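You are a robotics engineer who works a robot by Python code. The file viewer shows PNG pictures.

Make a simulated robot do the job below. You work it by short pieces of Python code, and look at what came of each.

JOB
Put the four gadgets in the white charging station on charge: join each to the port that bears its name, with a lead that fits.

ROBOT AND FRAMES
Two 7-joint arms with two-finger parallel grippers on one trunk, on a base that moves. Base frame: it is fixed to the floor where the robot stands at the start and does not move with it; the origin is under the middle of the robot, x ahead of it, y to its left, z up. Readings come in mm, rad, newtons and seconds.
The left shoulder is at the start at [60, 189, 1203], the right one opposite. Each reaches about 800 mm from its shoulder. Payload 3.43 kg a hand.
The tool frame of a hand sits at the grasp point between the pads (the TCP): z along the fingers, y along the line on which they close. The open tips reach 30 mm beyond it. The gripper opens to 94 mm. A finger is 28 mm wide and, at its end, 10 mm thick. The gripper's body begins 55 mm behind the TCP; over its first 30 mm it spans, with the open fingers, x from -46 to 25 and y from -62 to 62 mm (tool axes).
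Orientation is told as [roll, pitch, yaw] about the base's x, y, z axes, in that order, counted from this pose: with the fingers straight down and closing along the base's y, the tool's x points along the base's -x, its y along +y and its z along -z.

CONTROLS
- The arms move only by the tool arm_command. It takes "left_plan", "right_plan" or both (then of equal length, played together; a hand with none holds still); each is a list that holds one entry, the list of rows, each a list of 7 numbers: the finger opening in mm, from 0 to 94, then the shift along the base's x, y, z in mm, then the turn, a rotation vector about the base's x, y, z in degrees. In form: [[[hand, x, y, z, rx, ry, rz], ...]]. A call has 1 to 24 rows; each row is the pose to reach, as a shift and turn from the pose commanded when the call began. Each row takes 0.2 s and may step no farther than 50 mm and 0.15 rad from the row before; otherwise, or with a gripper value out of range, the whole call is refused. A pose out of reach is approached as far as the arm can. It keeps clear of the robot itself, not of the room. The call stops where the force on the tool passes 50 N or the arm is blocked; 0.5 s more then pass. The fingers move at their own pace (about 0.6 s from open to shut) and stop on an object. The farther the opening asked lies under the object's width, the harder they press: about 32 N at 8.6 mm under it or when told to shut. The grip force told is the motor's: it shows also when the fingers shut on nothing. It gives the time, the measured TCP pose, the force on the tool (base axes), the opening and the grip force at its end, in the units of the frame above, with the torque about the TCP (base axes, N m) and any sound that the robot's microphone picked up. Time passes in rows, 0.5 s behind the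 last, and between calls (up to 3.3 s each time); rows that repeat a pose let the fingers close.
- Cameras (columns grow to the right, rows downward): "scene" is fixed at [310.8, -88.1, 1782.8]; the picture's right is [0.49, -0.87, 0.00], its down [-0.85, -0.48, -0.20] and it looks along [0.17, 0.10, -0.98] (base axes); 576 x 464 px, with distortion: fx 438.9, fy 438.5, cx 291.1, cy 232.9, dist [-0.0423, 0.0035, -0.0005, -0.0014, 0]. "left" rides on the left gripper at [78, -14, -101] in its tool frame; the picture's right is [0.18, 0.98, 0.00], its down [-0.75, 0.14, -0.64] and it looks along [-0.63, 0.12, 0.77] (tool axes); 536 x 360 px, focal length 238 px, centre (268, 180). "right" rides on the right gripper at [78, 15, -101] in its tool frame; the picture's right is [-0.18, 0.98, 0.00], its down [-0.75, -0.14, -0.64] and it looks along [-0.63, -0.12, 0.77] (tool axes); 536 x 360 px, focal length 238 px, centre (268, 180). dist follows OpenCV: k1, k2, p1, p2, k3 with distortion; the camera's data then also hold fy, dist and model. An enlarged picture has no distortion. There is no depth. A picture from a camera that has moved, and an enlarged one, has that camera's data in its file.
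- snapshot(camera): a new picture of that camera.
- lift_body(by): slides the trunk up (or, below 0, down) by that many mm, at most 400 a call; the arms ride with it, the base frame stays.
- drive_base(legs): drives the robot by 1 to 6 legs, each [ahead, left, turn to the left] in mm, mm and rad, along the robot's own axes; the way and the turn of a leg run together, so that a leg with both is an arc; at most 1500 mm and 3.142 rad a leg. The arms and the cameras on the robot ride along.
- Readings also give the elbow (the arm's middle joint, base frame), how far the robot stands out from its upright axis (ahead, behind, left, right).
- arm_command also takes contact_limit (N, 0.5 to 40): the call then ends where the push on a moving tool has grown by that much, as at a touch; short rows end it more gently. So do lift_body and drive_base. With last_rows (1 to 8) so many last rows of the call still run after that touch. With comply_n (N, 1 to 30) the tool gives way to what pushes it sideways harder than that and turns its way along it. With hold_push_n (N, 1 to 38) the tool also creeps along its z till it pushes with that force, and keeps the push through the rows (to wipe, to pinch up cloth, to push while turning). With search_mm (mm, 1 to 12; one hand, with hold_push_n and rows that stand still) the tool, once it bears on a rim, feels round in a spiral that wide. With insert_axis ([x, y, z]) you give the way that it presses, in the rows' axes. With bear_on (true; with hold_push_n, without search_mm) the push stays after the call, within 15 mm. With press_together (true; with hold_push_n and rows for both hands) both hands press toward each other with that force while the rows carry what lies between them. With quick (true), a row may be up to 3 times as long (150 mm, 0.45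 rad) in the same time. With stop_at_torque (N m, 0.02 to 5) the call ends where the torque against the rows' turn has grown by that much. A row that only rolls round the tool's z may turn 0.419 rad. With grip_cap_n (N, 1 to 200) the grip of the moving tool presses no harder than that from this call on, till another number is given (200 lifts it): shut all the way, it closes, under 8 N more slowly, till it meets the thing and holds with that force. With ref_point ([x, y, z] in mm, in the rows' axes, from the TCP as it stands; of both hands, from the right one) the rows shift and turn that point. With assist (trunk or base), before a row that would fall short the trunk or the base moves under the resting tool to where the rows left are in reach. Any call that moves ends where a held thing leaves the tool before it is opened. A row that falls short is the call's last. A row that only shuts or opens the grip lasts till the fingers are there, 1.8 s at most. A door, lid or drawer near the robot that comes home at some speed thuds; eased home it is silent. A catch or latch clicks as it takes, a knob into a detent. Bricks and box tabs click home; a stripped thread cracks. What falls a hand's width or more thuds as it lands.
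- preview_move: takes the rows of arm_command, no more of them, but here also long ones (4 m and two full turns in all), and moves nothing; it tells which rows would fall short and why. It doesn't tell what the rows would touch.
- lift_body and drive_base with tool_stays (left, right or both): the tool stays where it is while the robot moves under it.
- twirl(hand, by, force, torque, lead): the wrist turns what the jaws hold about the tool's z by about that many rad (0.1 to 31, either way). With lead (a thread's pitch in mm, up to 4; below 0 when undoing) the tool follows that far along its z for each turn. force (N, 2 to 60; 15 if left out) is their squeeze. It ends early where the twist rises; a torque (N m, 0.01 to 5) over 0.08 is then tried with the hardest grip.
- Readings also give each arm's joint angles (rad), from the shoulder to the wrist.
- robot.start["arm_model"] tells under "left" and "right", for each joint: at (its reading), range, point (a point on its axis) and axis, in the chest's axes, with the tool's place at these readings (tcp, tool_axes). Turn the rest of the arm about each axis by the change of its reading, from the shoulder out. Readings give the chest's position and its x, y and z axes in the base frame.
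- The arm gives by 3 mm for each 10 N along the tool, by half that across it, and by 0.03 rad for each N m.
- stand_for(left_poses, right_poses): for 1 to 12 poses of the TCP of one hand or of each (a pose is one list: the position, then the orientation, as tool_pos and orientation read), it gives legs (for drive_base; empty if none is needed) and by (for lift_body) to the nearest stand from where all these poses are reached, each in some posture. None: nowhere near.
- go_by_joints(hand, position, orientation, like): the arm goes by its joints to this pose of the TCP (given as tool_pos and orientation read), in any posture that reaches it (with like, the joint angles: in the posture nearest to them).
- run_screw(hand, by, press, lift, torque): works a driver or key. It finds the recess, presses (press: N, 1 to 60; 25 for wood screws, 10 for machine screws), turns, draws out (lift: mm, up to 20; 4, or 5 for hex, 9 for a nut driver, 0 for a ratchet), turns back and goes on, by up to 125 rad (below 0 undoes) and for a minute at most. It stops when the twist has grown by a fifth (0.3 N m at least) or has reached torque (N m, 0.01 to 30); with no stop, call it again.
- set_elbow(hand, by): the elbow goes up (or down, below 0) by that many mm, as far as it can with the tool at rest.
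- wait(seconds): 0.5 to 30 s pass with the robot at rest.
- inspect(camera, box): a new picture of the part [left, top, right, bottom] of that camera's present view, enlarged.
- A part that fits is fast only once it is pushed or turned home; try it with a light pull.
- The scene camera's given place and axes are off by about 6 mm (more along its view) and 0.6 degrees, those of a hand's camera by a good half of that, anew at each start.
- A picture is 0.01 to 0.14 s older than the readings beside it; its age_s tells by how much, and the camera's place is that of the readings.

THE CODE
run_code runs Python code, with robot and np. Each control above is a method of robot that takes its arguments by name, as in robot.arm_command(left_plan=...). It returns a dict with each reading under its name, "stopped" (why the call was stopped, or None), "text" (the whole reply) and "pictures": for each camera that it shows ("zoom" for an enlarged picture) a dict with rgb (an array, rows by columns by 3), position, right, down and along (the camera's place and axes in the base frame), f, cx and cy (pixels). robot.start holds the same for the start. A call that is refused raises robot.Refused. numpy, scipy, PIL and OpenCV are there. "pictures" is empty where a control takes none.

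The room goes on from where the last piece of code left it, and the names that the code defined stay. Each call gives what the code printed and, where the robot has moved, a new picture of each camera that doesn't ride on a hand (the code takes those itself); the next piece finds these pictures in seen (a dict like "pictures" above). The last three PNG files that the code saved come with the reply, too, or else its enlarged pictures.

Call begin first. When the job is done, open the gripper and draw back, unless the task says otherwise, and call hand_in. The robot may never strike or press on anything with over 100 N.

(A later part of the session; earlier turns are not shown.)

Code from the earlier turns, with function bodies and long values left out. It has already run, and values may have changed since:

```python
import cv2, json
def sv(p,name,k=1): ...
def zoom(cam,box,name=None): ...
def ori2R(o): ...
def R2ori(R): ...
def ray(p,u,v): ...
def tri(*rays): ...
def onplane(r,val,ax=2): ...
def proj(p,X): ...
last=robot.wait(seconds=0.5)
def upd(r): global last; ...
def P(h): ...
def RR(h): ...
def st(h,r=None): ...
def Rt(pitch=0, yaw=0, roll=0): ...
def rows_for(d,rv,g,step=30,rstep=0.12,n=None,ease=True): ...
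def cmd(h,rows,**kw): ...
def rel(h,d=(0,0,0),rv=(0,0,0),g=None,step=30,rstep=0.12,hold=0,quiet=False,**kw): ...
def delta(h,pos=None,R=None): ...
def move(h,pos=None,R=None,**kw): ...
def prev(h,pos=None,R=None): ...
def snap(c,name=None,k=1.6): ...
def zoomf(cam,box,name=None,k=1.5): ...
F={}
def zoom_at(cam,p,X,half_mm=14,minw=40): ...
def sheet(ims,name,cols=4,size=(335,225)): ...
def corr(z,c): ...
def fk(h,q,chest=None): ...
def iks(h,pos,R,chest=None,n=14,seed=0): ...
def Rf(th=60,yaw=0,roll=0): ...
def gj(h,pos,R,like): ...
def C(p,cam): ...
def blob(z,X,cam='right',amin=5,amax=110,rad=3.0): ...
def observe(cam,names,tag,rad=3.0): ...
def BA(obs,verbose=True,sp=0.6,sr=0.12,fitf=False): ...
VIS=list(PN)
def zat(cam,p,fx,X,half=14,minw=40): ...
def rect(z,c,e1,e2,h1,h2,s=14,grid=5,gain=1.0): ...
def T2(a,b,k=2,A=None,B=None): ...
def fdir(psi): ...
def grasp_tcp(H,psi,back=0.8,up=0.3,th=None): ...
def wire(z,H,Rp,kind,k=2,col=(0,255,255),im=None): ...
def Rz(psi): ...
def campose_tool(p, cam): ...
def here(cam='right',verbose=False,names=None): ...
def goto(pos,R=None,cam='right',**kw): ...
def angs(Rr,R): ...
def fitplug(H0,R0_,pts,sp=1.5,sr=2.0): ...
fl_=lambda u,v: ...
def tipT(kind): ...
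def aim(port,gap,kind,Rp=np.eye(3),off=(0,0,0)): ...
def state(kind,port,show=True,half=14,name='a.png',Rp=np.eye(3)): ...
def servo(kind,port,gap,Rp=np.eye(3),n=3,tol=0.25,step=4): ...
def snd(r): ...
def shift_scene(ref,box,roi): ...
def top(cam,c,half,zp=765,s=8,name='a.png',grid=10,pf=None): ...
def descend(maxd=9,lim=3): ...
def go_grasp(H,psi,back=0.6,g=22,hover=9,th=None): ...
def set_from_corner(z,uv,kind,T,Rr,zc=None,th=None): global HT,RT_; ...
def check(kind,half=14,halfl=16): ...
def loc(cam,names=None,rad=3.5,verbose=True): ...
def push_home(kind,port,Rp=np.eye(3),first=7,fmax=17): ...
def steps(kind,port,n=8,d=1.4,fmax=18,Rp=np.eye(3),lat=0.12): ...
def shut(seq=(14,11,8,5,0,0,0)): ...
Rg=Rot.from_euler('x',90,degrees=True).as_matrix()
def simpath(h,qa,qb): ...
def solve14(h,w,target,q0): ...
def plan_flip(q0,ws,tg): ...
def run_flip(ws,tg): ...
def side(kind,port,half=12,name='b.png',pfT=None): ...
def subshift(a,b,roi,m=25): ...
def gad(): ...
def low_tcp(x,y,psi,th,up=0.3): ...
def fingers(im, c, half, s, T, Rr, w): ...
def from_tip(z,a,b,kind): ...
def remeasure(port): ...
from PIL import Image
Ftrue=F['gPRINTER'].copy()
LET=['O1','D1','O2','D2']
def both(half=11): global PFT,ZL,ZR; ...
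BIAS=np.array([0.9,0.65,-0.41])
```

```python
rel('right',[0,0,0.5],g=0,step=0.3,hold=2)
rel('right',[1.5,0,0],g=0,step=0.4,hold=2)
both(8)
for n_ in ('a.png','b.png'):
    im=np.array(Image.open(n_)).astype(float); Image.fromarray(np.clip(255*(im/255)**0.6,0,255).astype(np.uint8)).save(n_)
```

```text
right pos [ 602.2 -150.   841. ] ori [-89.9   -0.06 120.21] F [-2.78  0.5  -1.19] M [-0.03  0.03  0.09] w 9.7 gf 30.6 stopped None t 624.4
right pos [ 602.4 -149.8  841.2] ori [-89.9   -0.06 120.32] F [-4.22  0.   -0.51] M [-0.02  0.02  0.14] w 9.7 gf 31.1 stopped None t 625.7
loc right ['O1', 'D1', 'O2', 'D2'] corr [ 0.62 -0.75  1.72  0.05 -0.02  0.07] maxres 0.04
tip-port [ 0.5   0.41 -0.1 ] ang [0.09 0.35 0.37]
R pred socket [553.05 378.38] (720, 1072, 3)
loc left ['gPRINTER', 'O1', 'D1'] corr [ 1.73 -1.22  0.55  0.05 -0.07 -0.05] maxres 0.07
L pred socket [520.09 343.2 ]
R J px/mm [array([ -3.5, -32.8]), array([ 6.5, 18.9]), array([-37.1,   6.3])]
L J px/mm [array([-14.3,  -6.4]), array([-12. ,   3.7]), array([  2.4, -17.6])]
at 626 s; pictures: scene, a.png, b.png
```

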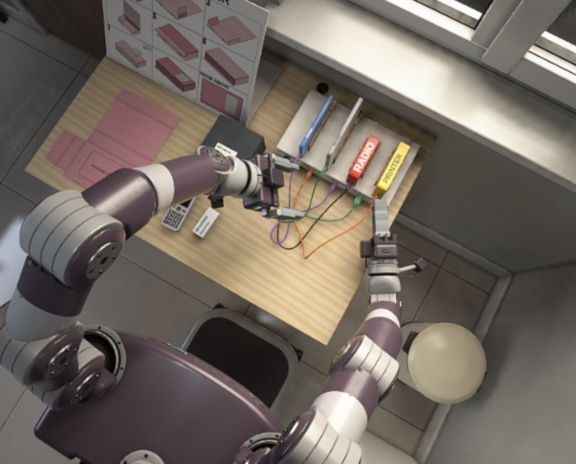

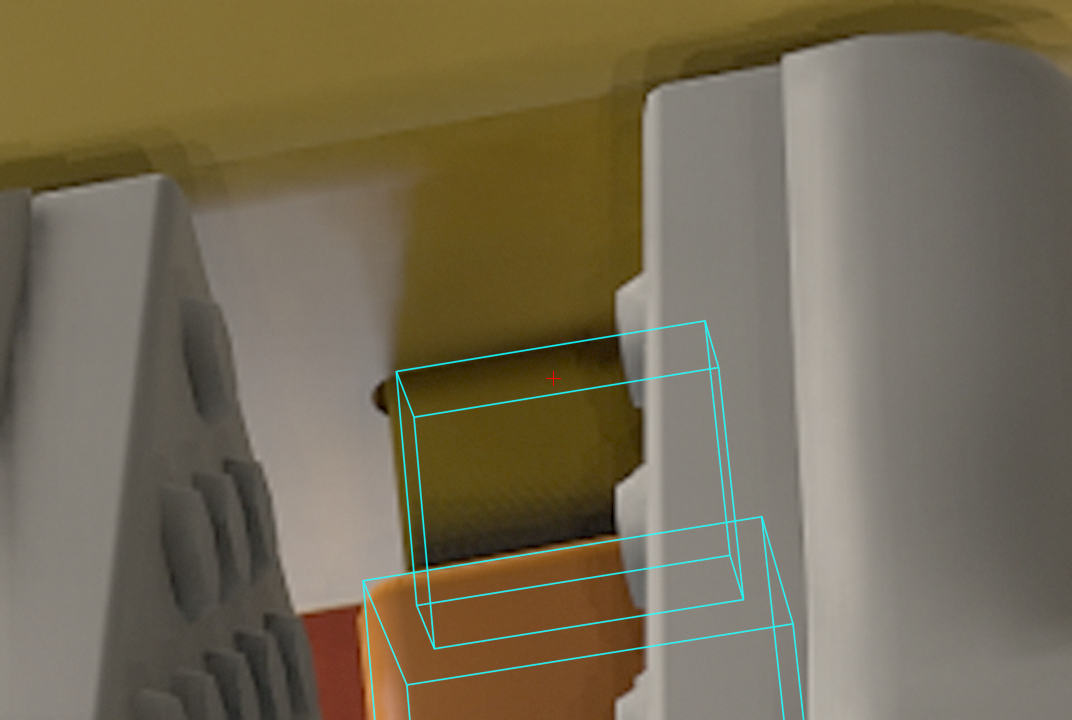

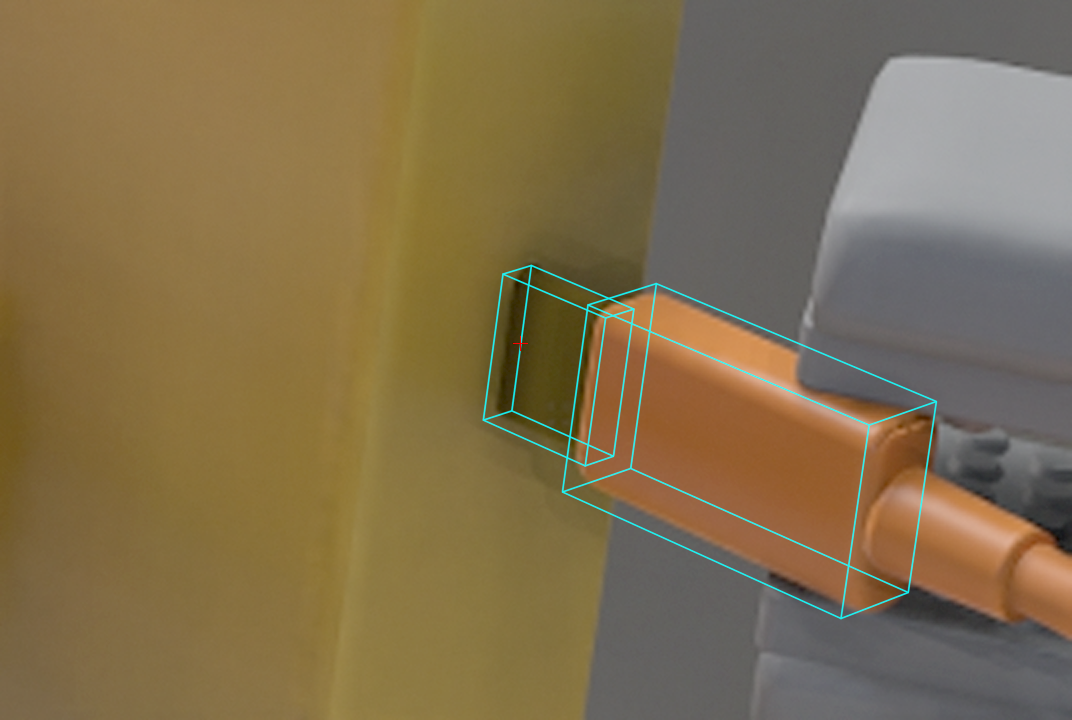

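```python
rel('right',[-3.3,0,0],g=0,step=0.5,hold=2)
def both2(h=8):
    both(h)
    for n_ in ('a.png','b.png'):
        im=np.array(Image.open(n_)).astype(float); Image.fromarray(np.clip(255*(im/255)**0.6,0,255).astype(np.uint8)).save(n_)
    def enh(Z,flip):
        im=cv2.resize(np.ascontiguousarray(Z['rgb']).astype(np.uint8),None,fx=2,fy=2,interpolation=cv2.INTER_CUBIC)
        if flip: im=im[::-1,::-1]
        c=im[200:500,340:680].astype(float).mean(2)
        lo,hi=np.percentile(c,0.5),np.percentile(c,70)
        return cv2.resize((np.clip((c-lo)/(hi-lo),0,1)**0.8*255).astype(np.uint8),None,fx=2,fy=2,interpolation=cv2.INTER_CUBIC)
    Image.fromarray(np.hstack([enh(ZR,False),enh(ZL,True)])).save('c.png')
both2()
```

```text
right pos [ 601.9 -150.1  841.6] ori [-89.95  -0.11 120.09] F [ 0.83  0.29 -0.91] M [-0.07  0.03 -0.02] w 9.7 gf 30.9 stopped None t 627.6
loc right ['O1', 'D1', 'O2', 'D2'] corr [-0.5  -0.04 -0.55  0.06  0.01  0.  ] maxres 0.05
tip-port [-0.29 -0.63  0.34] ang [0.06 0.37 0.1 ]
R pred socket [546.36 396.41] (720, 1072, 3)
loc left ['gPRINTER', 'O1', 'D1'] corr [ 2.31 -1.31  0.18  0.05 -0.05 -0.01] maxres 0.08
L pred socket [506.69 338.54]
R J px/mm [array([ -3.4, -32.7]), array([ 6.5, 19.1]), array([-37.1,   6.3])]
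L J px/mm [array([-14.4,  -6.4]), array([-11.9,   3.7]), array([  2.5, -17.7])]
at 628 s; pictures: scene, a.png, b.png, c.png
```

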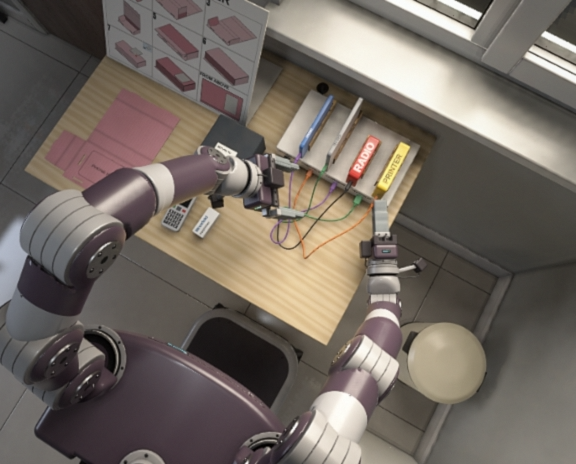

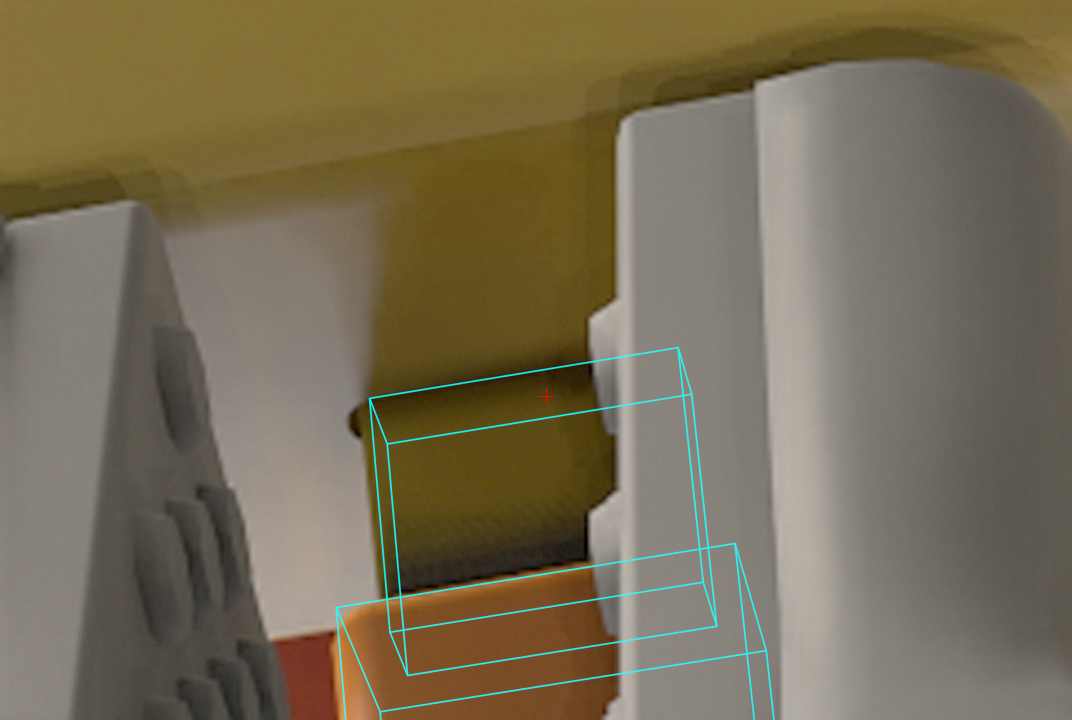

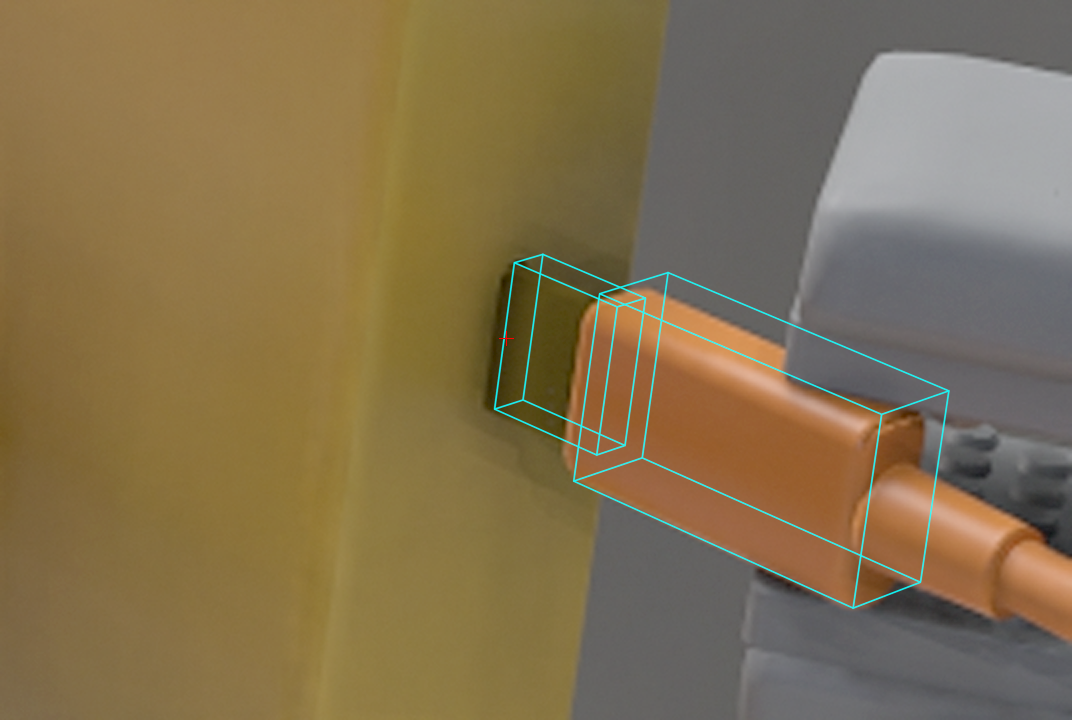

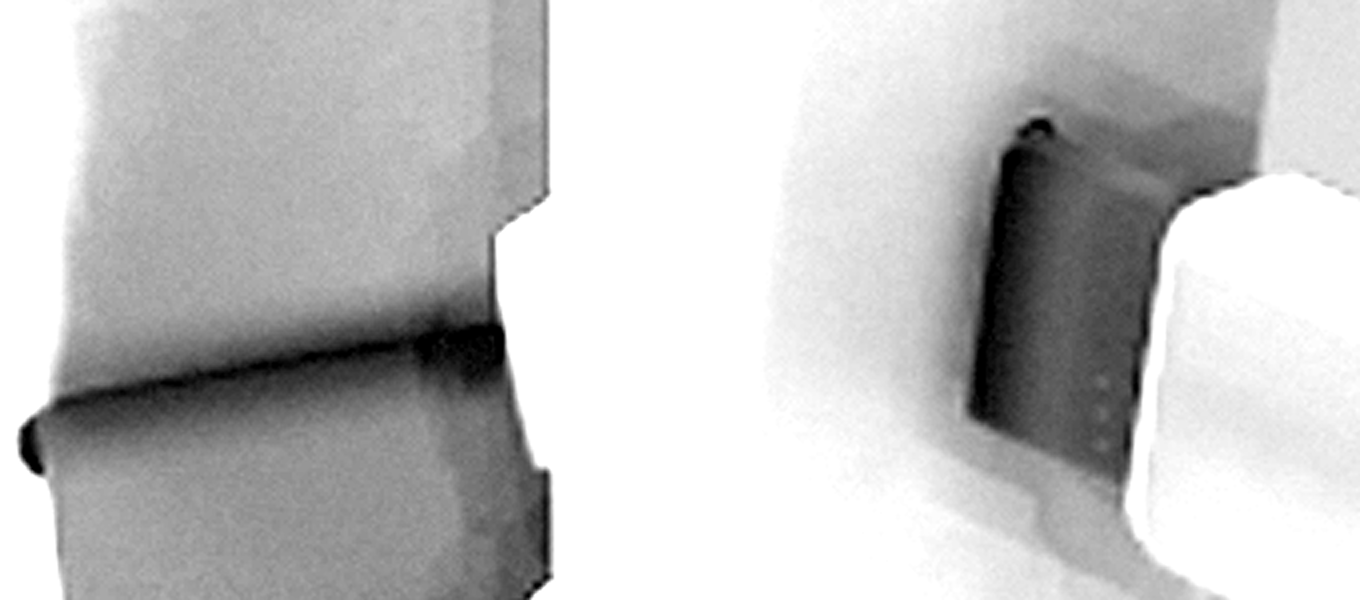

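```python
rel('right',[2.5,0,-0.4],g=0,step=0.5,hold=1)
BIAS=np.array([0.3,0.0,0.0])
F['gPRINTER']=Ftrue-BIAS
s_=steps('C','gPRINTER',n=4,Rp=Rg); print(s_)
F['gPRINTER']=Ftrue.copy()
both2()
```

```text
right pos [ 602.7 -149.8  840.1] ori [-89.95  -0.11 120.32] F [-3.7  0.2 -0.1] M [ 0.03 -0.02  0.13] w 9.7 gf 31.1 stopped None t 629.5
F [-5.22  0.34 -0.88] tip-port [ 0.96  0.07 -0.08] ang [0.08 0.31 0.44]
F [-7.95 -0.13  0.73] tip-port [ 1.5   0.52 -0.22] ang [0.15 0.21 0.57]
F [-10.19   0.04   1.36] tip-port [ 1.41 -1.65  0.08] ang [0.11 0.24 0.59]
F [-12.35  -0.65   1.71] tip-port [ 2.61 -0.02 -0.21] ang [0.16 0.15 0.75]
False
loc right ['O1', 'D1', 'O2', 'D2'] corr [ 0.13 -0.2   0.51 -0.05 -0.01  0.08] maxres 0.05
tip-port [ 2.31 -0.02 -0.2 ] ang [0.16 0.15 0.75]
R pred socket [557.94 420.44] (720, 1072, 3)
loc left ['gPRINTER', 'O1'] corr [ 1.58 -1.97  0.66 -0.01 -0.07 -0.03] maxres 0.01
L pred socket [539.38 345.7 ]
R J px/mm [array([ -3.4, -33. ]), array([ 6.5, 18.7]), array([-37.1,   6.2])]
L J px/mm [array([-14.1,  -6.3]), array([-11.9,   3.6]), array([  2.4, -17.5])]
at 634 s; pictures: scene, a.png, b.png, c.png
```

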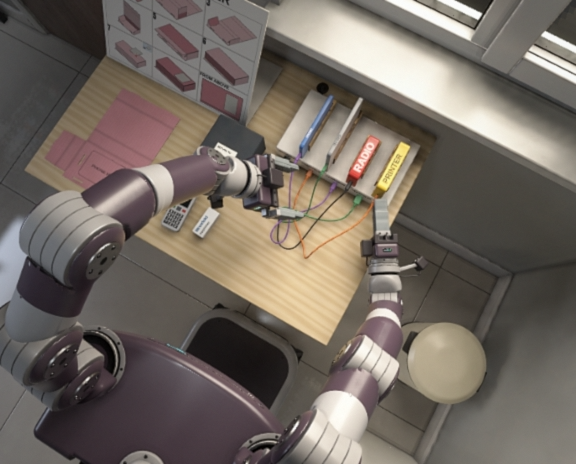

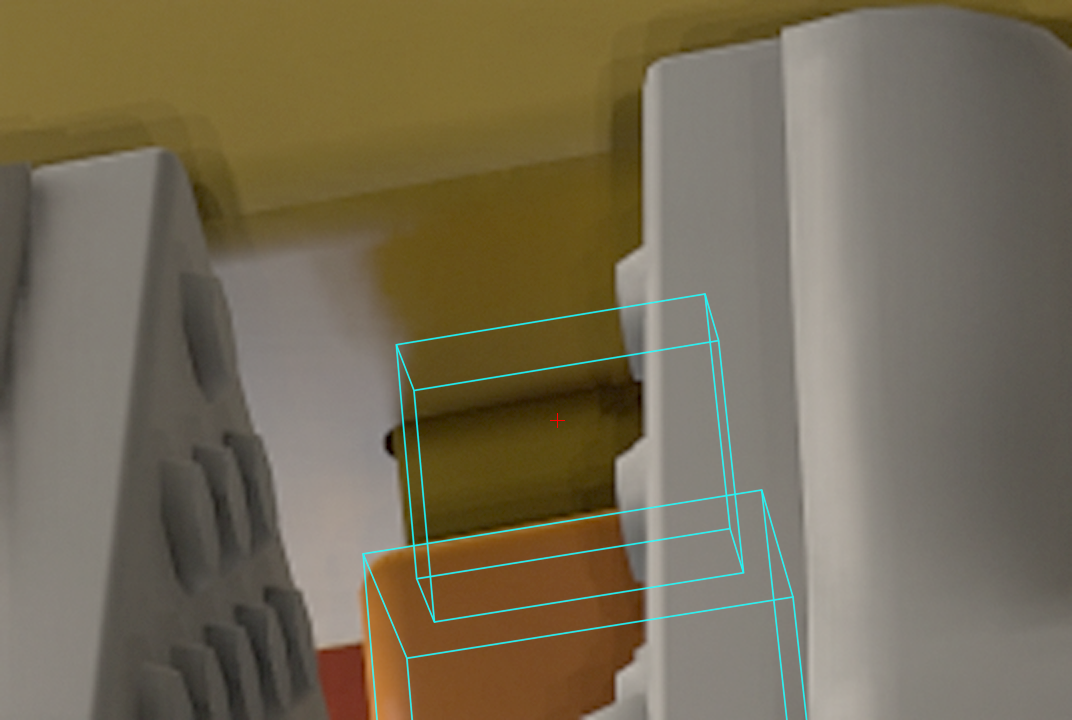

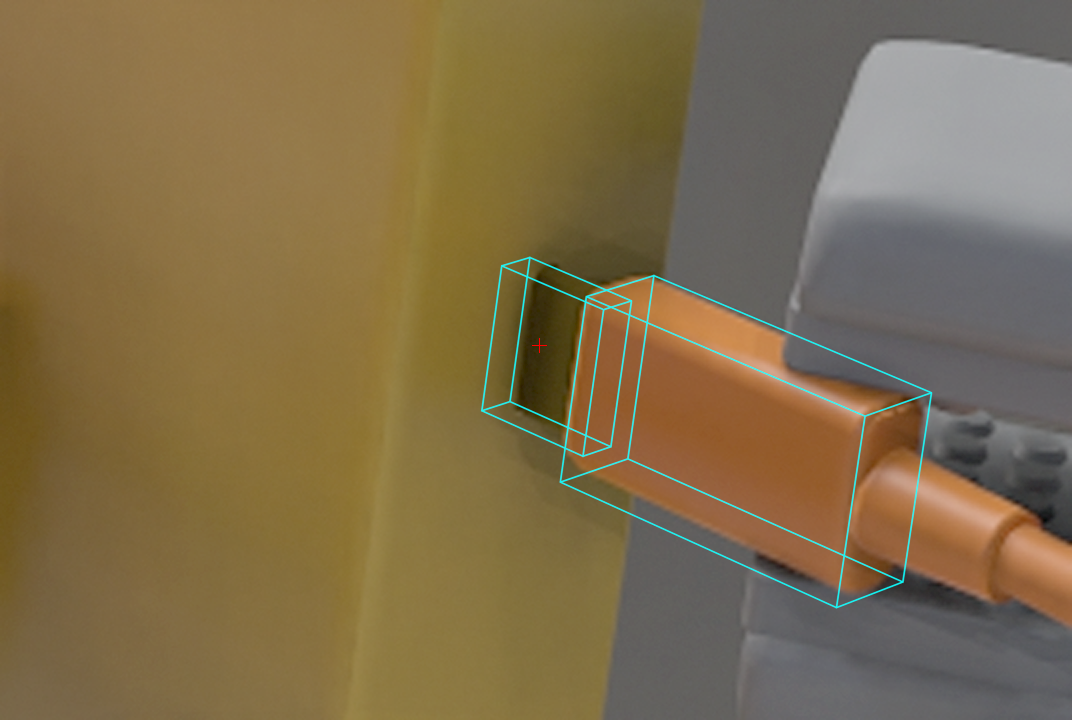

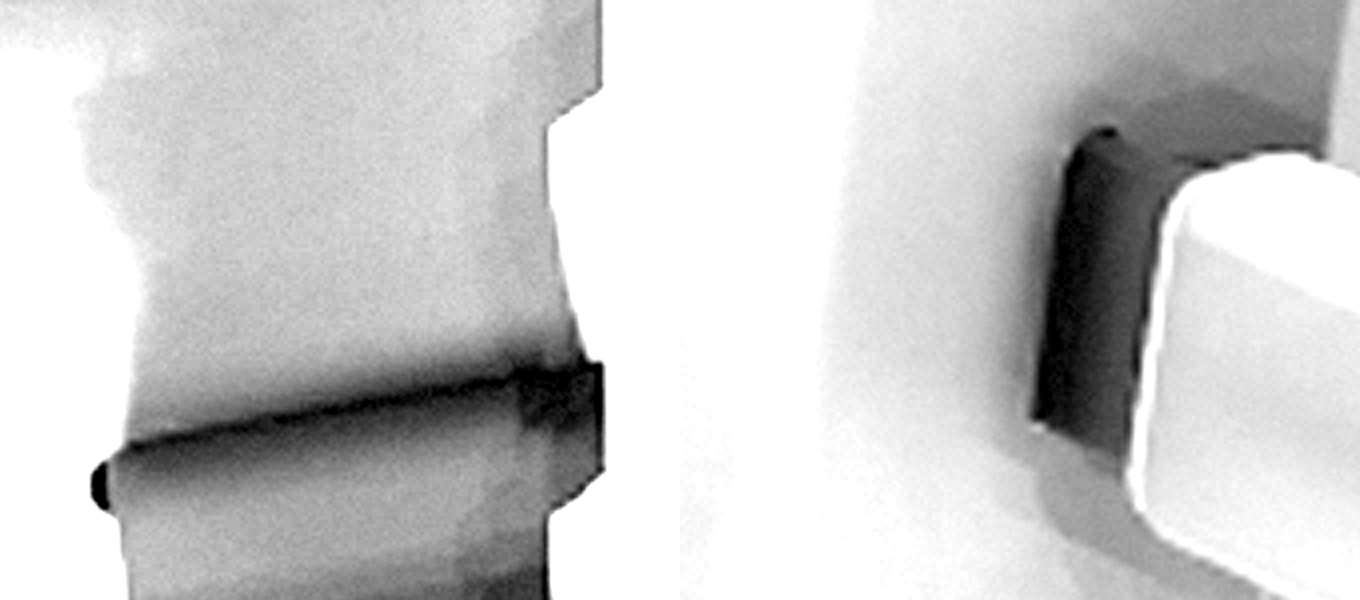

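```python
F['gPRINTER']=Ftrue-BIAS
s_=steps('C','gPRINTER',n=5,Rp=Rg); print(s_)
F['gPRINTER']=Ftrue.copy()
both2()
```

```text
F [-13.26   0.4    0.63] tip-port [ 3.25  0.48 -0.23] ang [0.08 0.42 0.93]
F [-15.97   0.13   0.39] tip-port [ 3.48  0.05 -0.13] ang [0.1  0.44 0.96]
['heard: snap']
F [-12.14  -0.05   0.13] tip-port [ 6.9   0.98 -0.19] ang [0.12 0.32 0.79]
F [-14.4   -0.17   0.31] tip-port [ 7.18  0.88 -0.14] ang [0.15 0.26 0.87]
True
loc right ['O1', 'D1', 'O2', 'D2'] corr [ 0.06 -0.42 -0.19  0.02  0.    0.03] maxres 0.05
tip-port [ 6.88  0.89 -0.14] ang [0.15 0.26 0.87]
R pred socket [544.01 504.43] (720, 1072, 3)
loc left ['O1'] corr [ 0.56 -1.61  1.51 -0.03 -0.07 -0.04] maxres 0.01
L pred socket [575.44 355.26]
R J px/mm [array([ -3.5, -33. ]), array([ 6.5, 18.6]), array([-37.1,   6.3])]
L J px/mm [array([-13.8,  -6.2]), array([-12. ,   3.6]), array([  2.3, -17.3])]
at 638 s; pictures: scene, a.png, b.png, c.png
```

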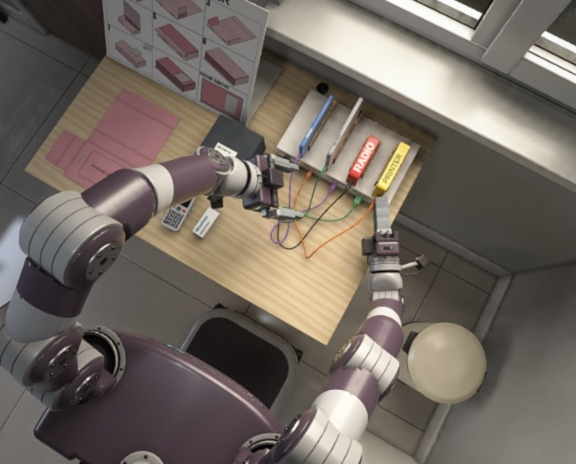

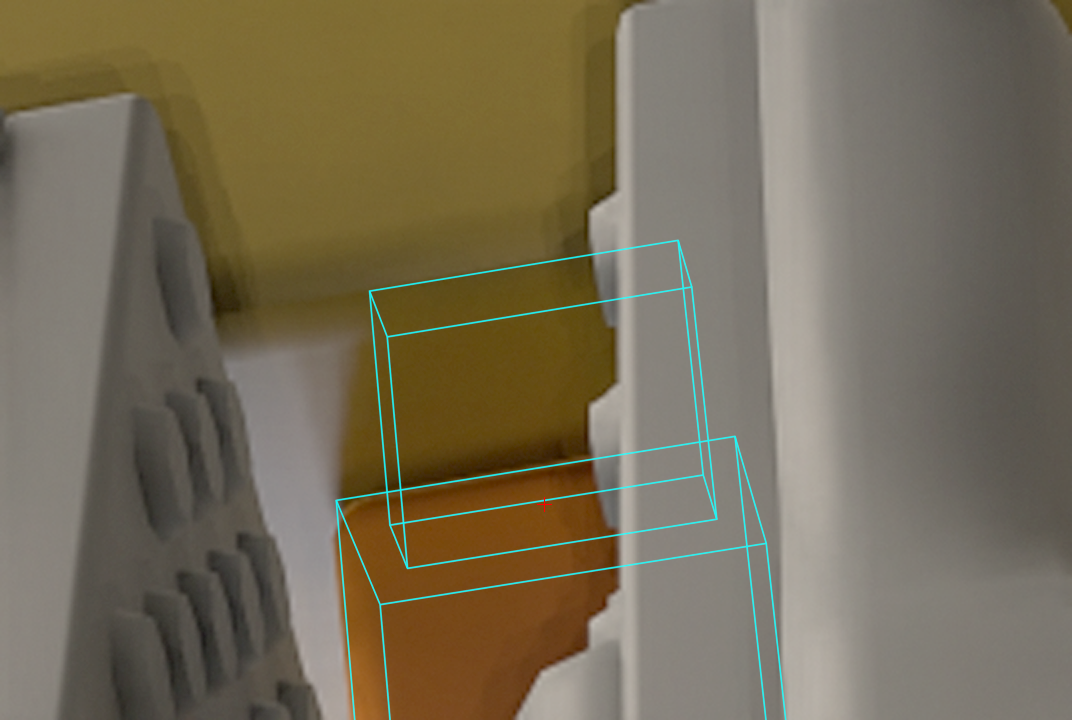

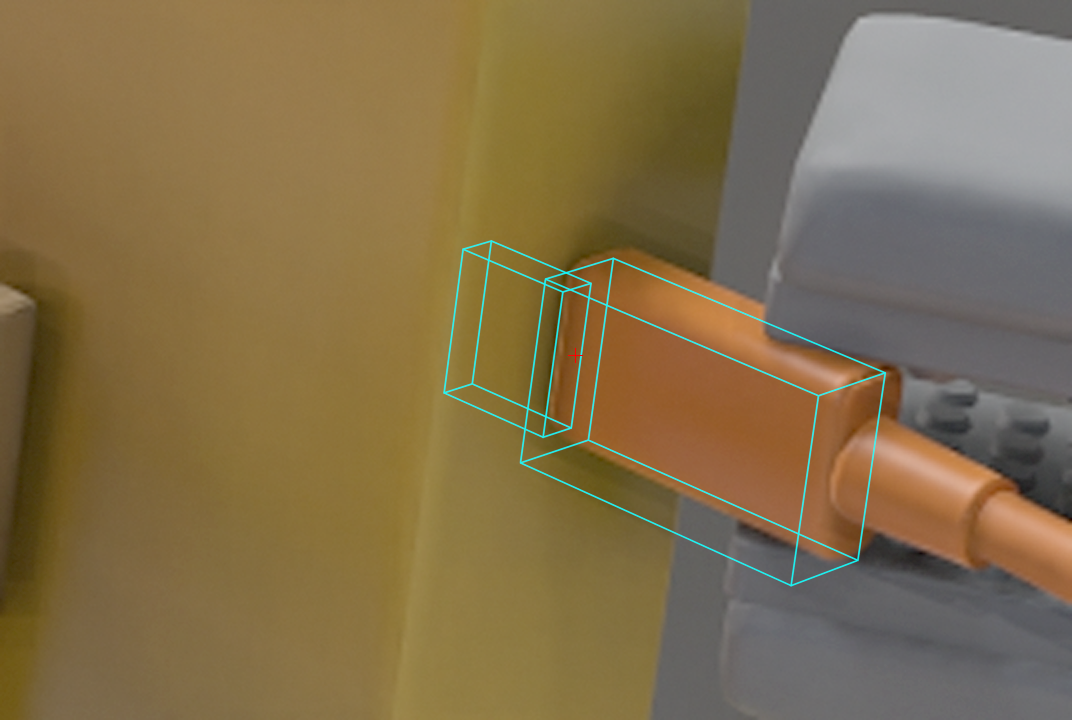

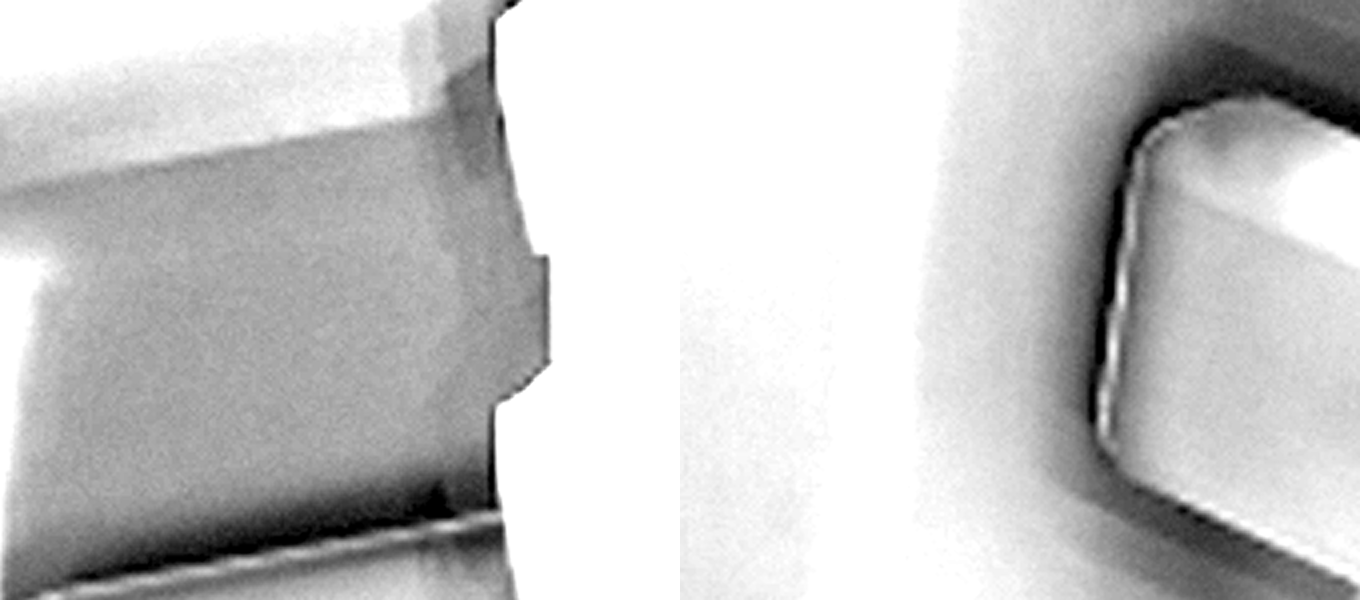

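```python
rel('right',[-5,0,0],g=0,step=0.8,hold=2)
for i in range(4):
    fx_=last['right_wrist_force'][0]
    if fx_>-1.8: break
    rel('right',[max(-2,0.4*fx_),0,0],g=0,step=0.8,hold=2)
rel('right',[0,0,0],g=22,hold=4)
rel('right',[-16,-14,0],step=3,hold=1)
rel('right',[-25,-30,12],step=6,hold=2)
s=snap('right'); Image.fromarray(np.ascontiguousarray(np.rot90(s['rgb'],-1))).resize((720,1072),Image.LANCZOS).save('a.png')
s=snap('left'); Image.fromarray(s['rgb'][::-1,::-1]).resize((1072,720),Image.LANCZOS).save('b.png')
```

```text
right pos [ 608.6 -149.3  841.6] ori [-90.01  -0.11 120.26] F [-3.71  0.34 -0.77] M [-0.07  0.01  0.08] w 9.7 gf 31.0 stopped None t 640.1
right pos [ 609.2 -148.8  841.8] ori [-90.01  -0.11 120.15] F [-2.08  0.32 -0.87] M [-0.04  0.03  0.09] w 9.7 gf 30.7 stopped None t 641.0
right pos [ 608.9 -148.7  841.4] ori [-90.01  -0.11 120.09] F [-0.02 -0.56 -0.98] M [-0.05  0.01 -0.04] w 9.7 gf 31.0 stopped None t 641.9
right pos [ 608.3 -149.6  840.7] ori [-90.01  -0.11 120.09] F [ 0.25  0.1  -0.08] M [0.03 0.   0.01] w 22.6 gf 0.1 stopped None t 643.3
right pos [ 591.7 -163.2  840.4] ori [-89.9   -0.11 119.98] F [-0.3  1.2  0.5] M [ 0.02 -0.01  0.04] w 22.6 gf 0.2 stopped None t 645.3
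right pos [ 566.8 -193.8  852.9] ori [-90.01  -0.11 119.98] F [-0.52  0.1  -0.14] M [0.01 0.02 0.01] w 22.6 gf 0.1 stopped None t 647.1
at 647 s; pictures: scene, a.png, b.png
```

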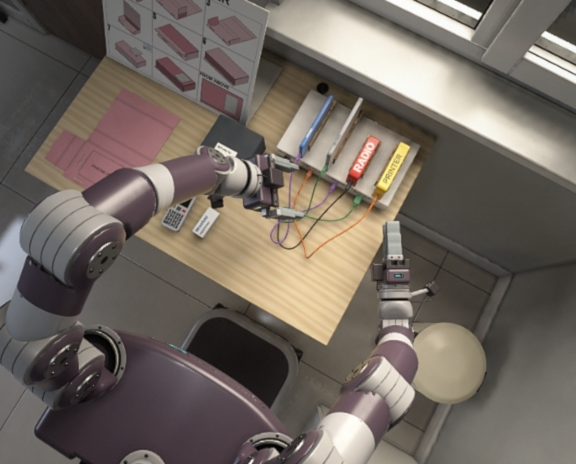

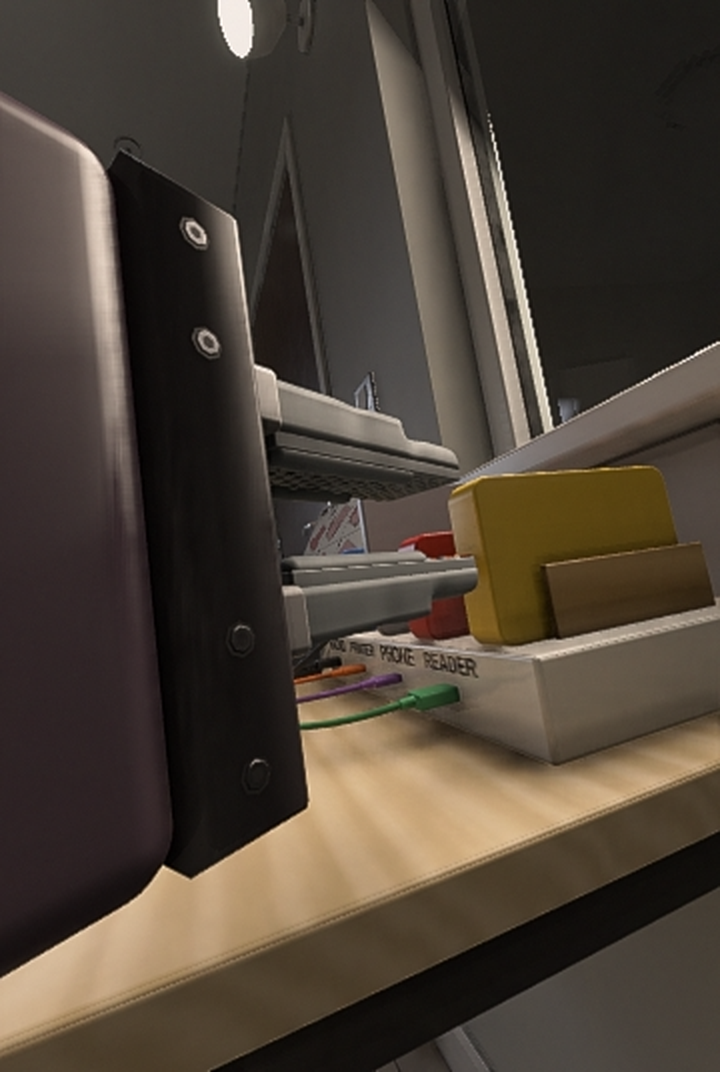

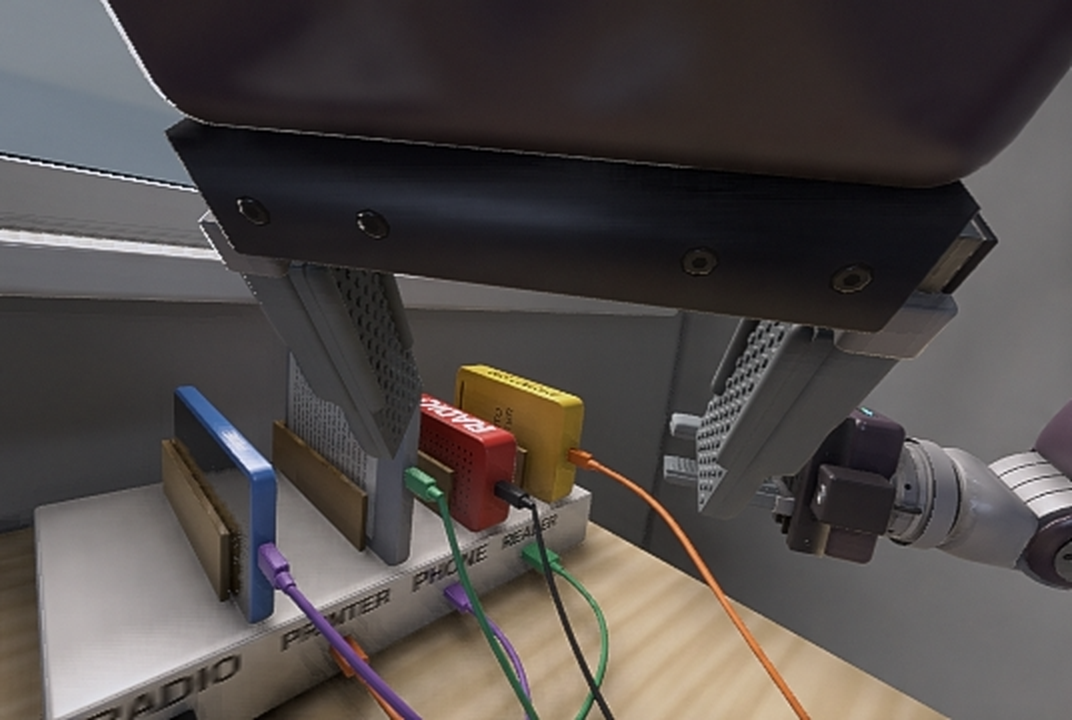

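```python
rel('right',[-60,-25,90],g=80,step=20,hold=1)
def tiles(cam,names,half=22,flip=True):
    p=snap(cam); out=[]
    pl,fl=loc(cam,names=['O1','D1','O2','D2'],verbose=False)
    for n_ in names:
        try:
            z=zat(cam,pl,fl,F[n_]+np.array([-8.,0,0]),half=half)
            im=np.ascontiguousarray(z['rgb'][::-1,::-1] if flip else z['rgb']).astype(np.uint8)
            im=np.clip(255*(im/255.)**0.75,0,255).astype(np.uint8)
        except Exception as e:
            print(n_,e); im=np.zeros((360,536,3),np.uint8)
        im=np.ascontiguousarray(cv2.resize(im,(536,360))); cv2.putText(im,n_,(8,24),0,0.7,(0,255,255),2); out.append(im)
    return np.vstack([np.hstack(out[i:i+2]) for i in range(0,len(out),2)])
Image.fromarray(tiles('left',['gPHONE','gREADER','gRADIO','gPRINTER'])).save('a.png')
move('left',[545,90,925],Rt(25,-50),g=90,step=20,hold=2)
Image.fromarray(tiles('left',['sRADIO','sPRINTER','sPHONE','sREADER'])).save('b.png')
```

```text
right pos [ 507.9 -220.6  943.3] ori [-90.13   0.34 120.03] F [-0.2  0.   0.1] M [ 0.02 -0.02  0.01] w 80.1 gf 0.1 stopped None t 648.9
left pos [545.6  89.3 925.1] ori [ -0.4  -24.92 -50.02] F [0.15 0.54 0.03] M [ 0.01 -0.02 -0.03] w 90.1 gf 0.1 stopped None t 650.0
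at 650 s; pictures: scene, a.png, b.png
```

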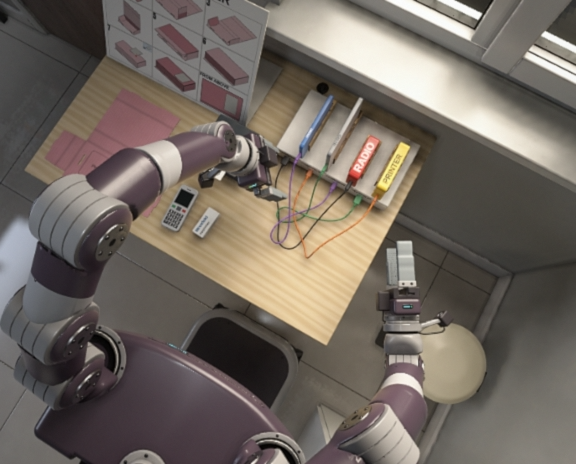

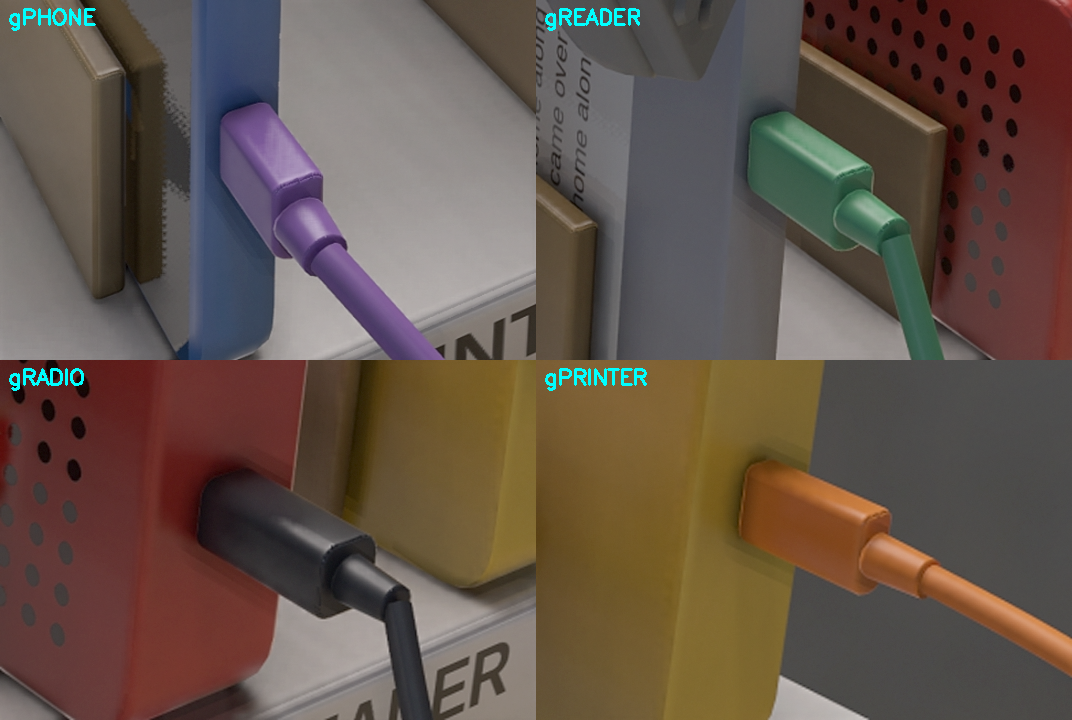

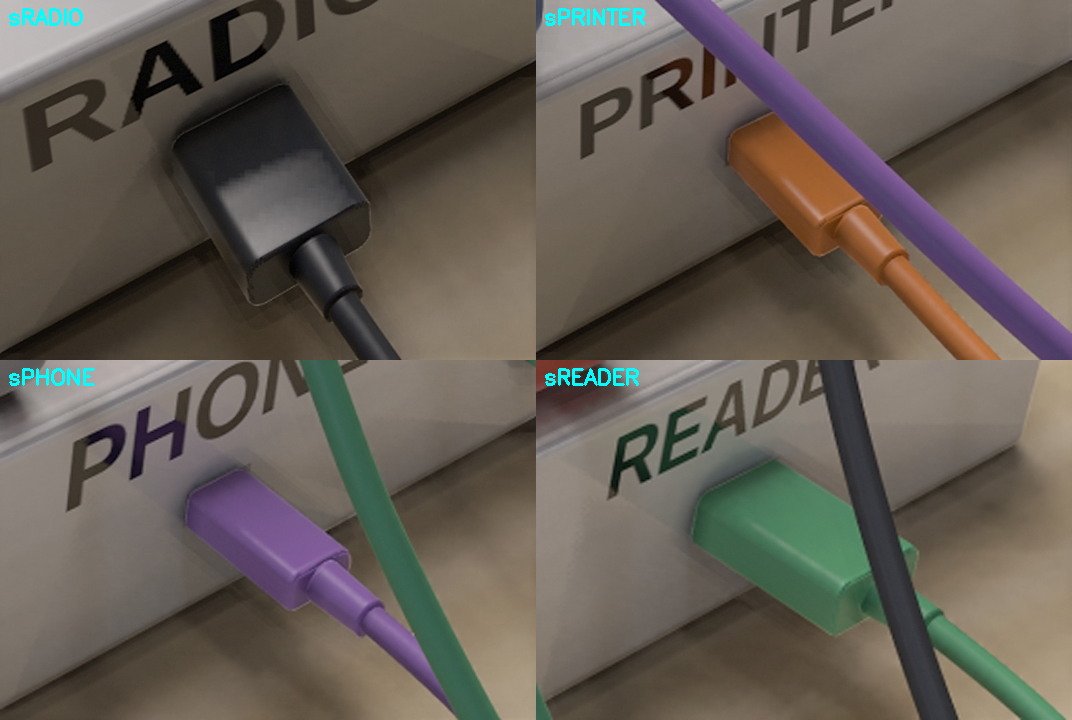

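```python
move('left',[480,200,990],Rt(20,-35),g=90,step=25)
move('left',[400,340,1020],Rt(15,-20),g=90,step=30,hold=1)
rel('right',[-50,-10,50],g=90,step=20,hold=1)
r=robot.wait(seconds=4); print(r['text'][:600])
s0=robot.start['pictures']['scene']['rgb']; s1=snap('scene')['rgb']
Image.fromarray(np.hstack([s0[20:350,20:450],s1[20:350,20:450]]).astype(np.uint8)).resize((1720,660),Image.LANCZOS).save('a.png')
z=robot.inspect(camera='scene',box=[240,80,440,280])
Image.fromarray(z['pictures']['zoom']['rgb']).resize((1152,922),Image.LANCZOS).save('b.png')
```

```text
left pos [479.9 201.4 989.3] ori [  0.17 -20.17 -35.24] F [-0.4 -0.3  0.7] M [-0.03  0.01  0.  ] w 90.1 gf 0.2 stopped None t 651.8
left pos [ 398.7  339.7 1021.2] ori [  0.23 -15.01 -19.77] F [-0.3 -0.2  0. ] M [0.02 0.01 0.  ] w 90.1 gf 0.0 stopped None t 653.5
right pos [ 455.6 -227.7  994. ] ori [-90.13   0.23 120.03] F [ 0.1 -0.2  0.4] M [-0.01  0.01  0.02] w 89.8 gf 0.1 stopped None t 654.8
clock: 658.8
left_tool_pos: [398.4, 339.9, 1021.1]
left_orientation: [0.004, -0.26, -0.345]
left_wrist_force: [0.0, -0.3, -0.1]
left_mean force: [0.08, 0.0, -0.01]
left_moment: [-0.02, 0.0, 0.03]
left_gripper_width: 90.1
left_grasp_force: 0.1
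left_joint angles: [0.529, 0.173, 0.113, 1.993, 0.304, 0.712, -1.089]
left_elbow: [153.3, 242.1, 1371.5]
right_tool_pos: [455.6, -227.7, 994.0]
right_orientation: [-1.575, 0.006, 2.095]
right_wrist_force: [0.3, 0.4, -0.3]
right_mean force: [-0.04, 0.03, -0.04]
right_moment: [0.01, 0.0, 0.0]
right_gripper_width: 89.8
right_grasp_force: 0.0
right_joint angl
at 659 s; pictures: scene, a.png, b.png
```

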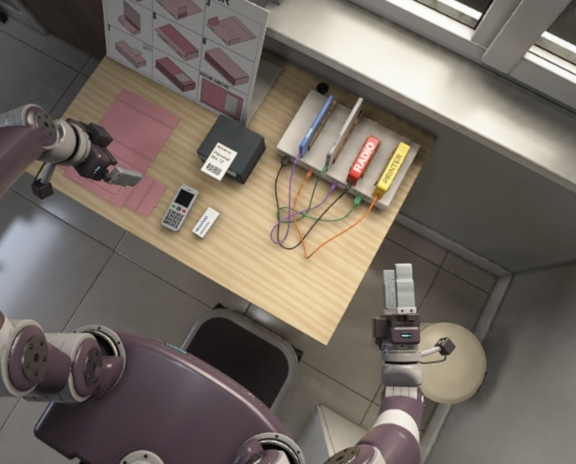

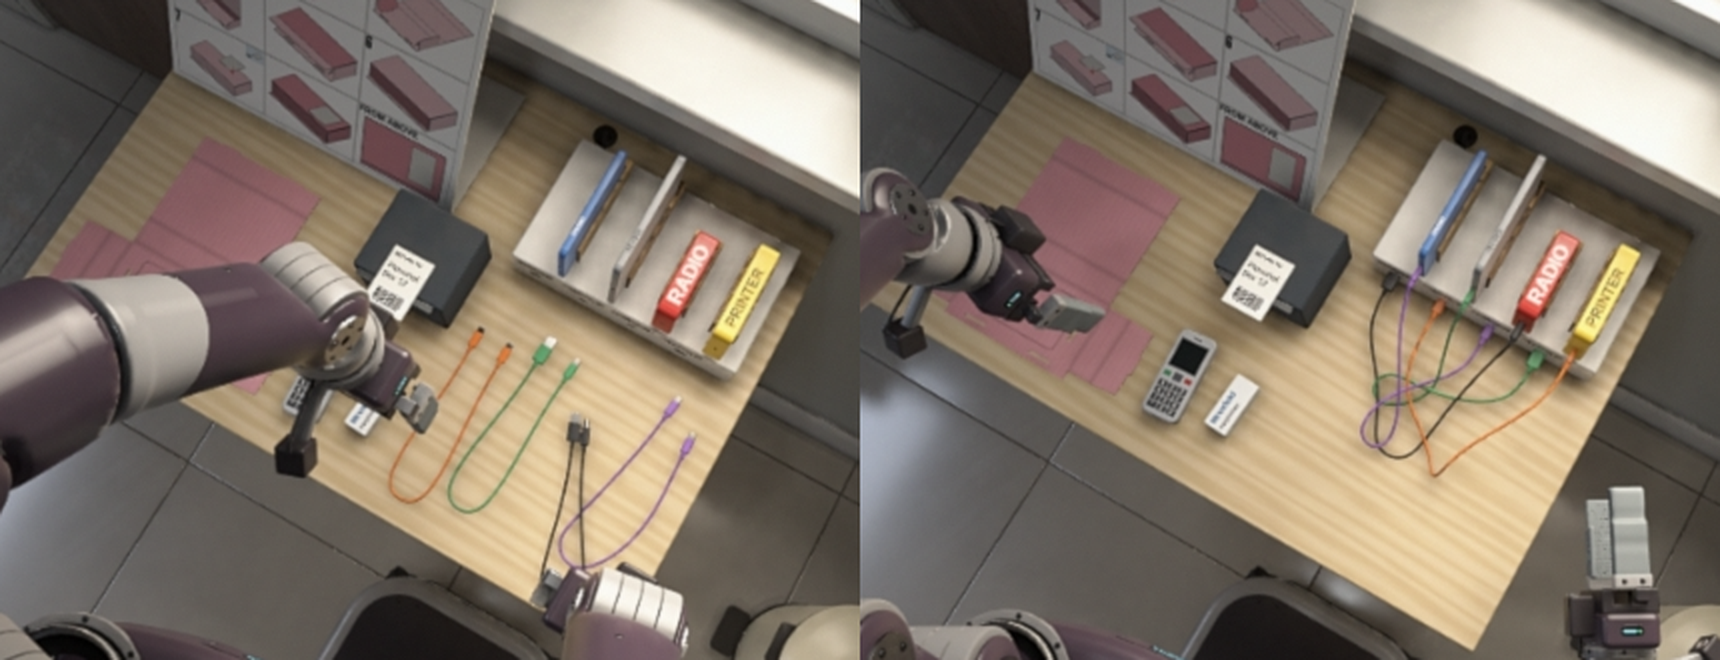

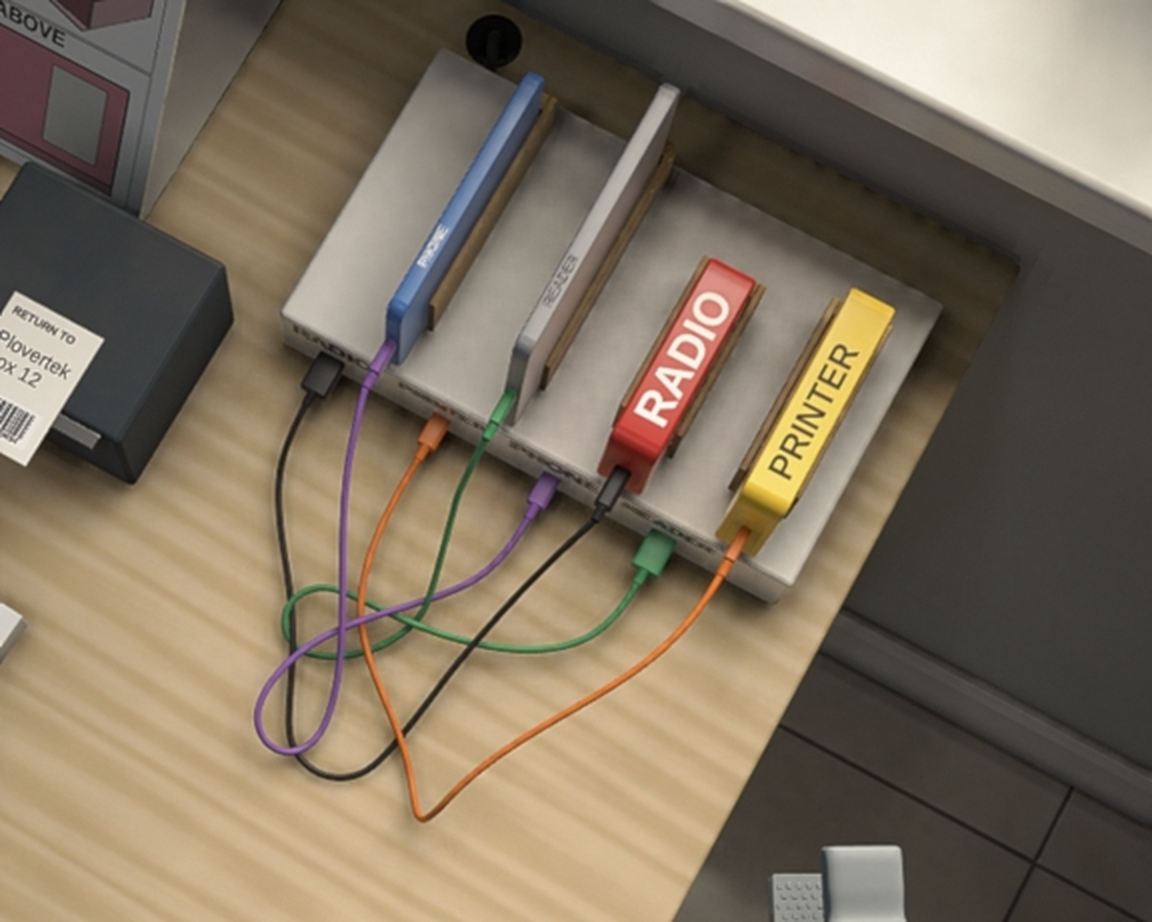

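Request:
hand_in()

```text
Handed in.
```

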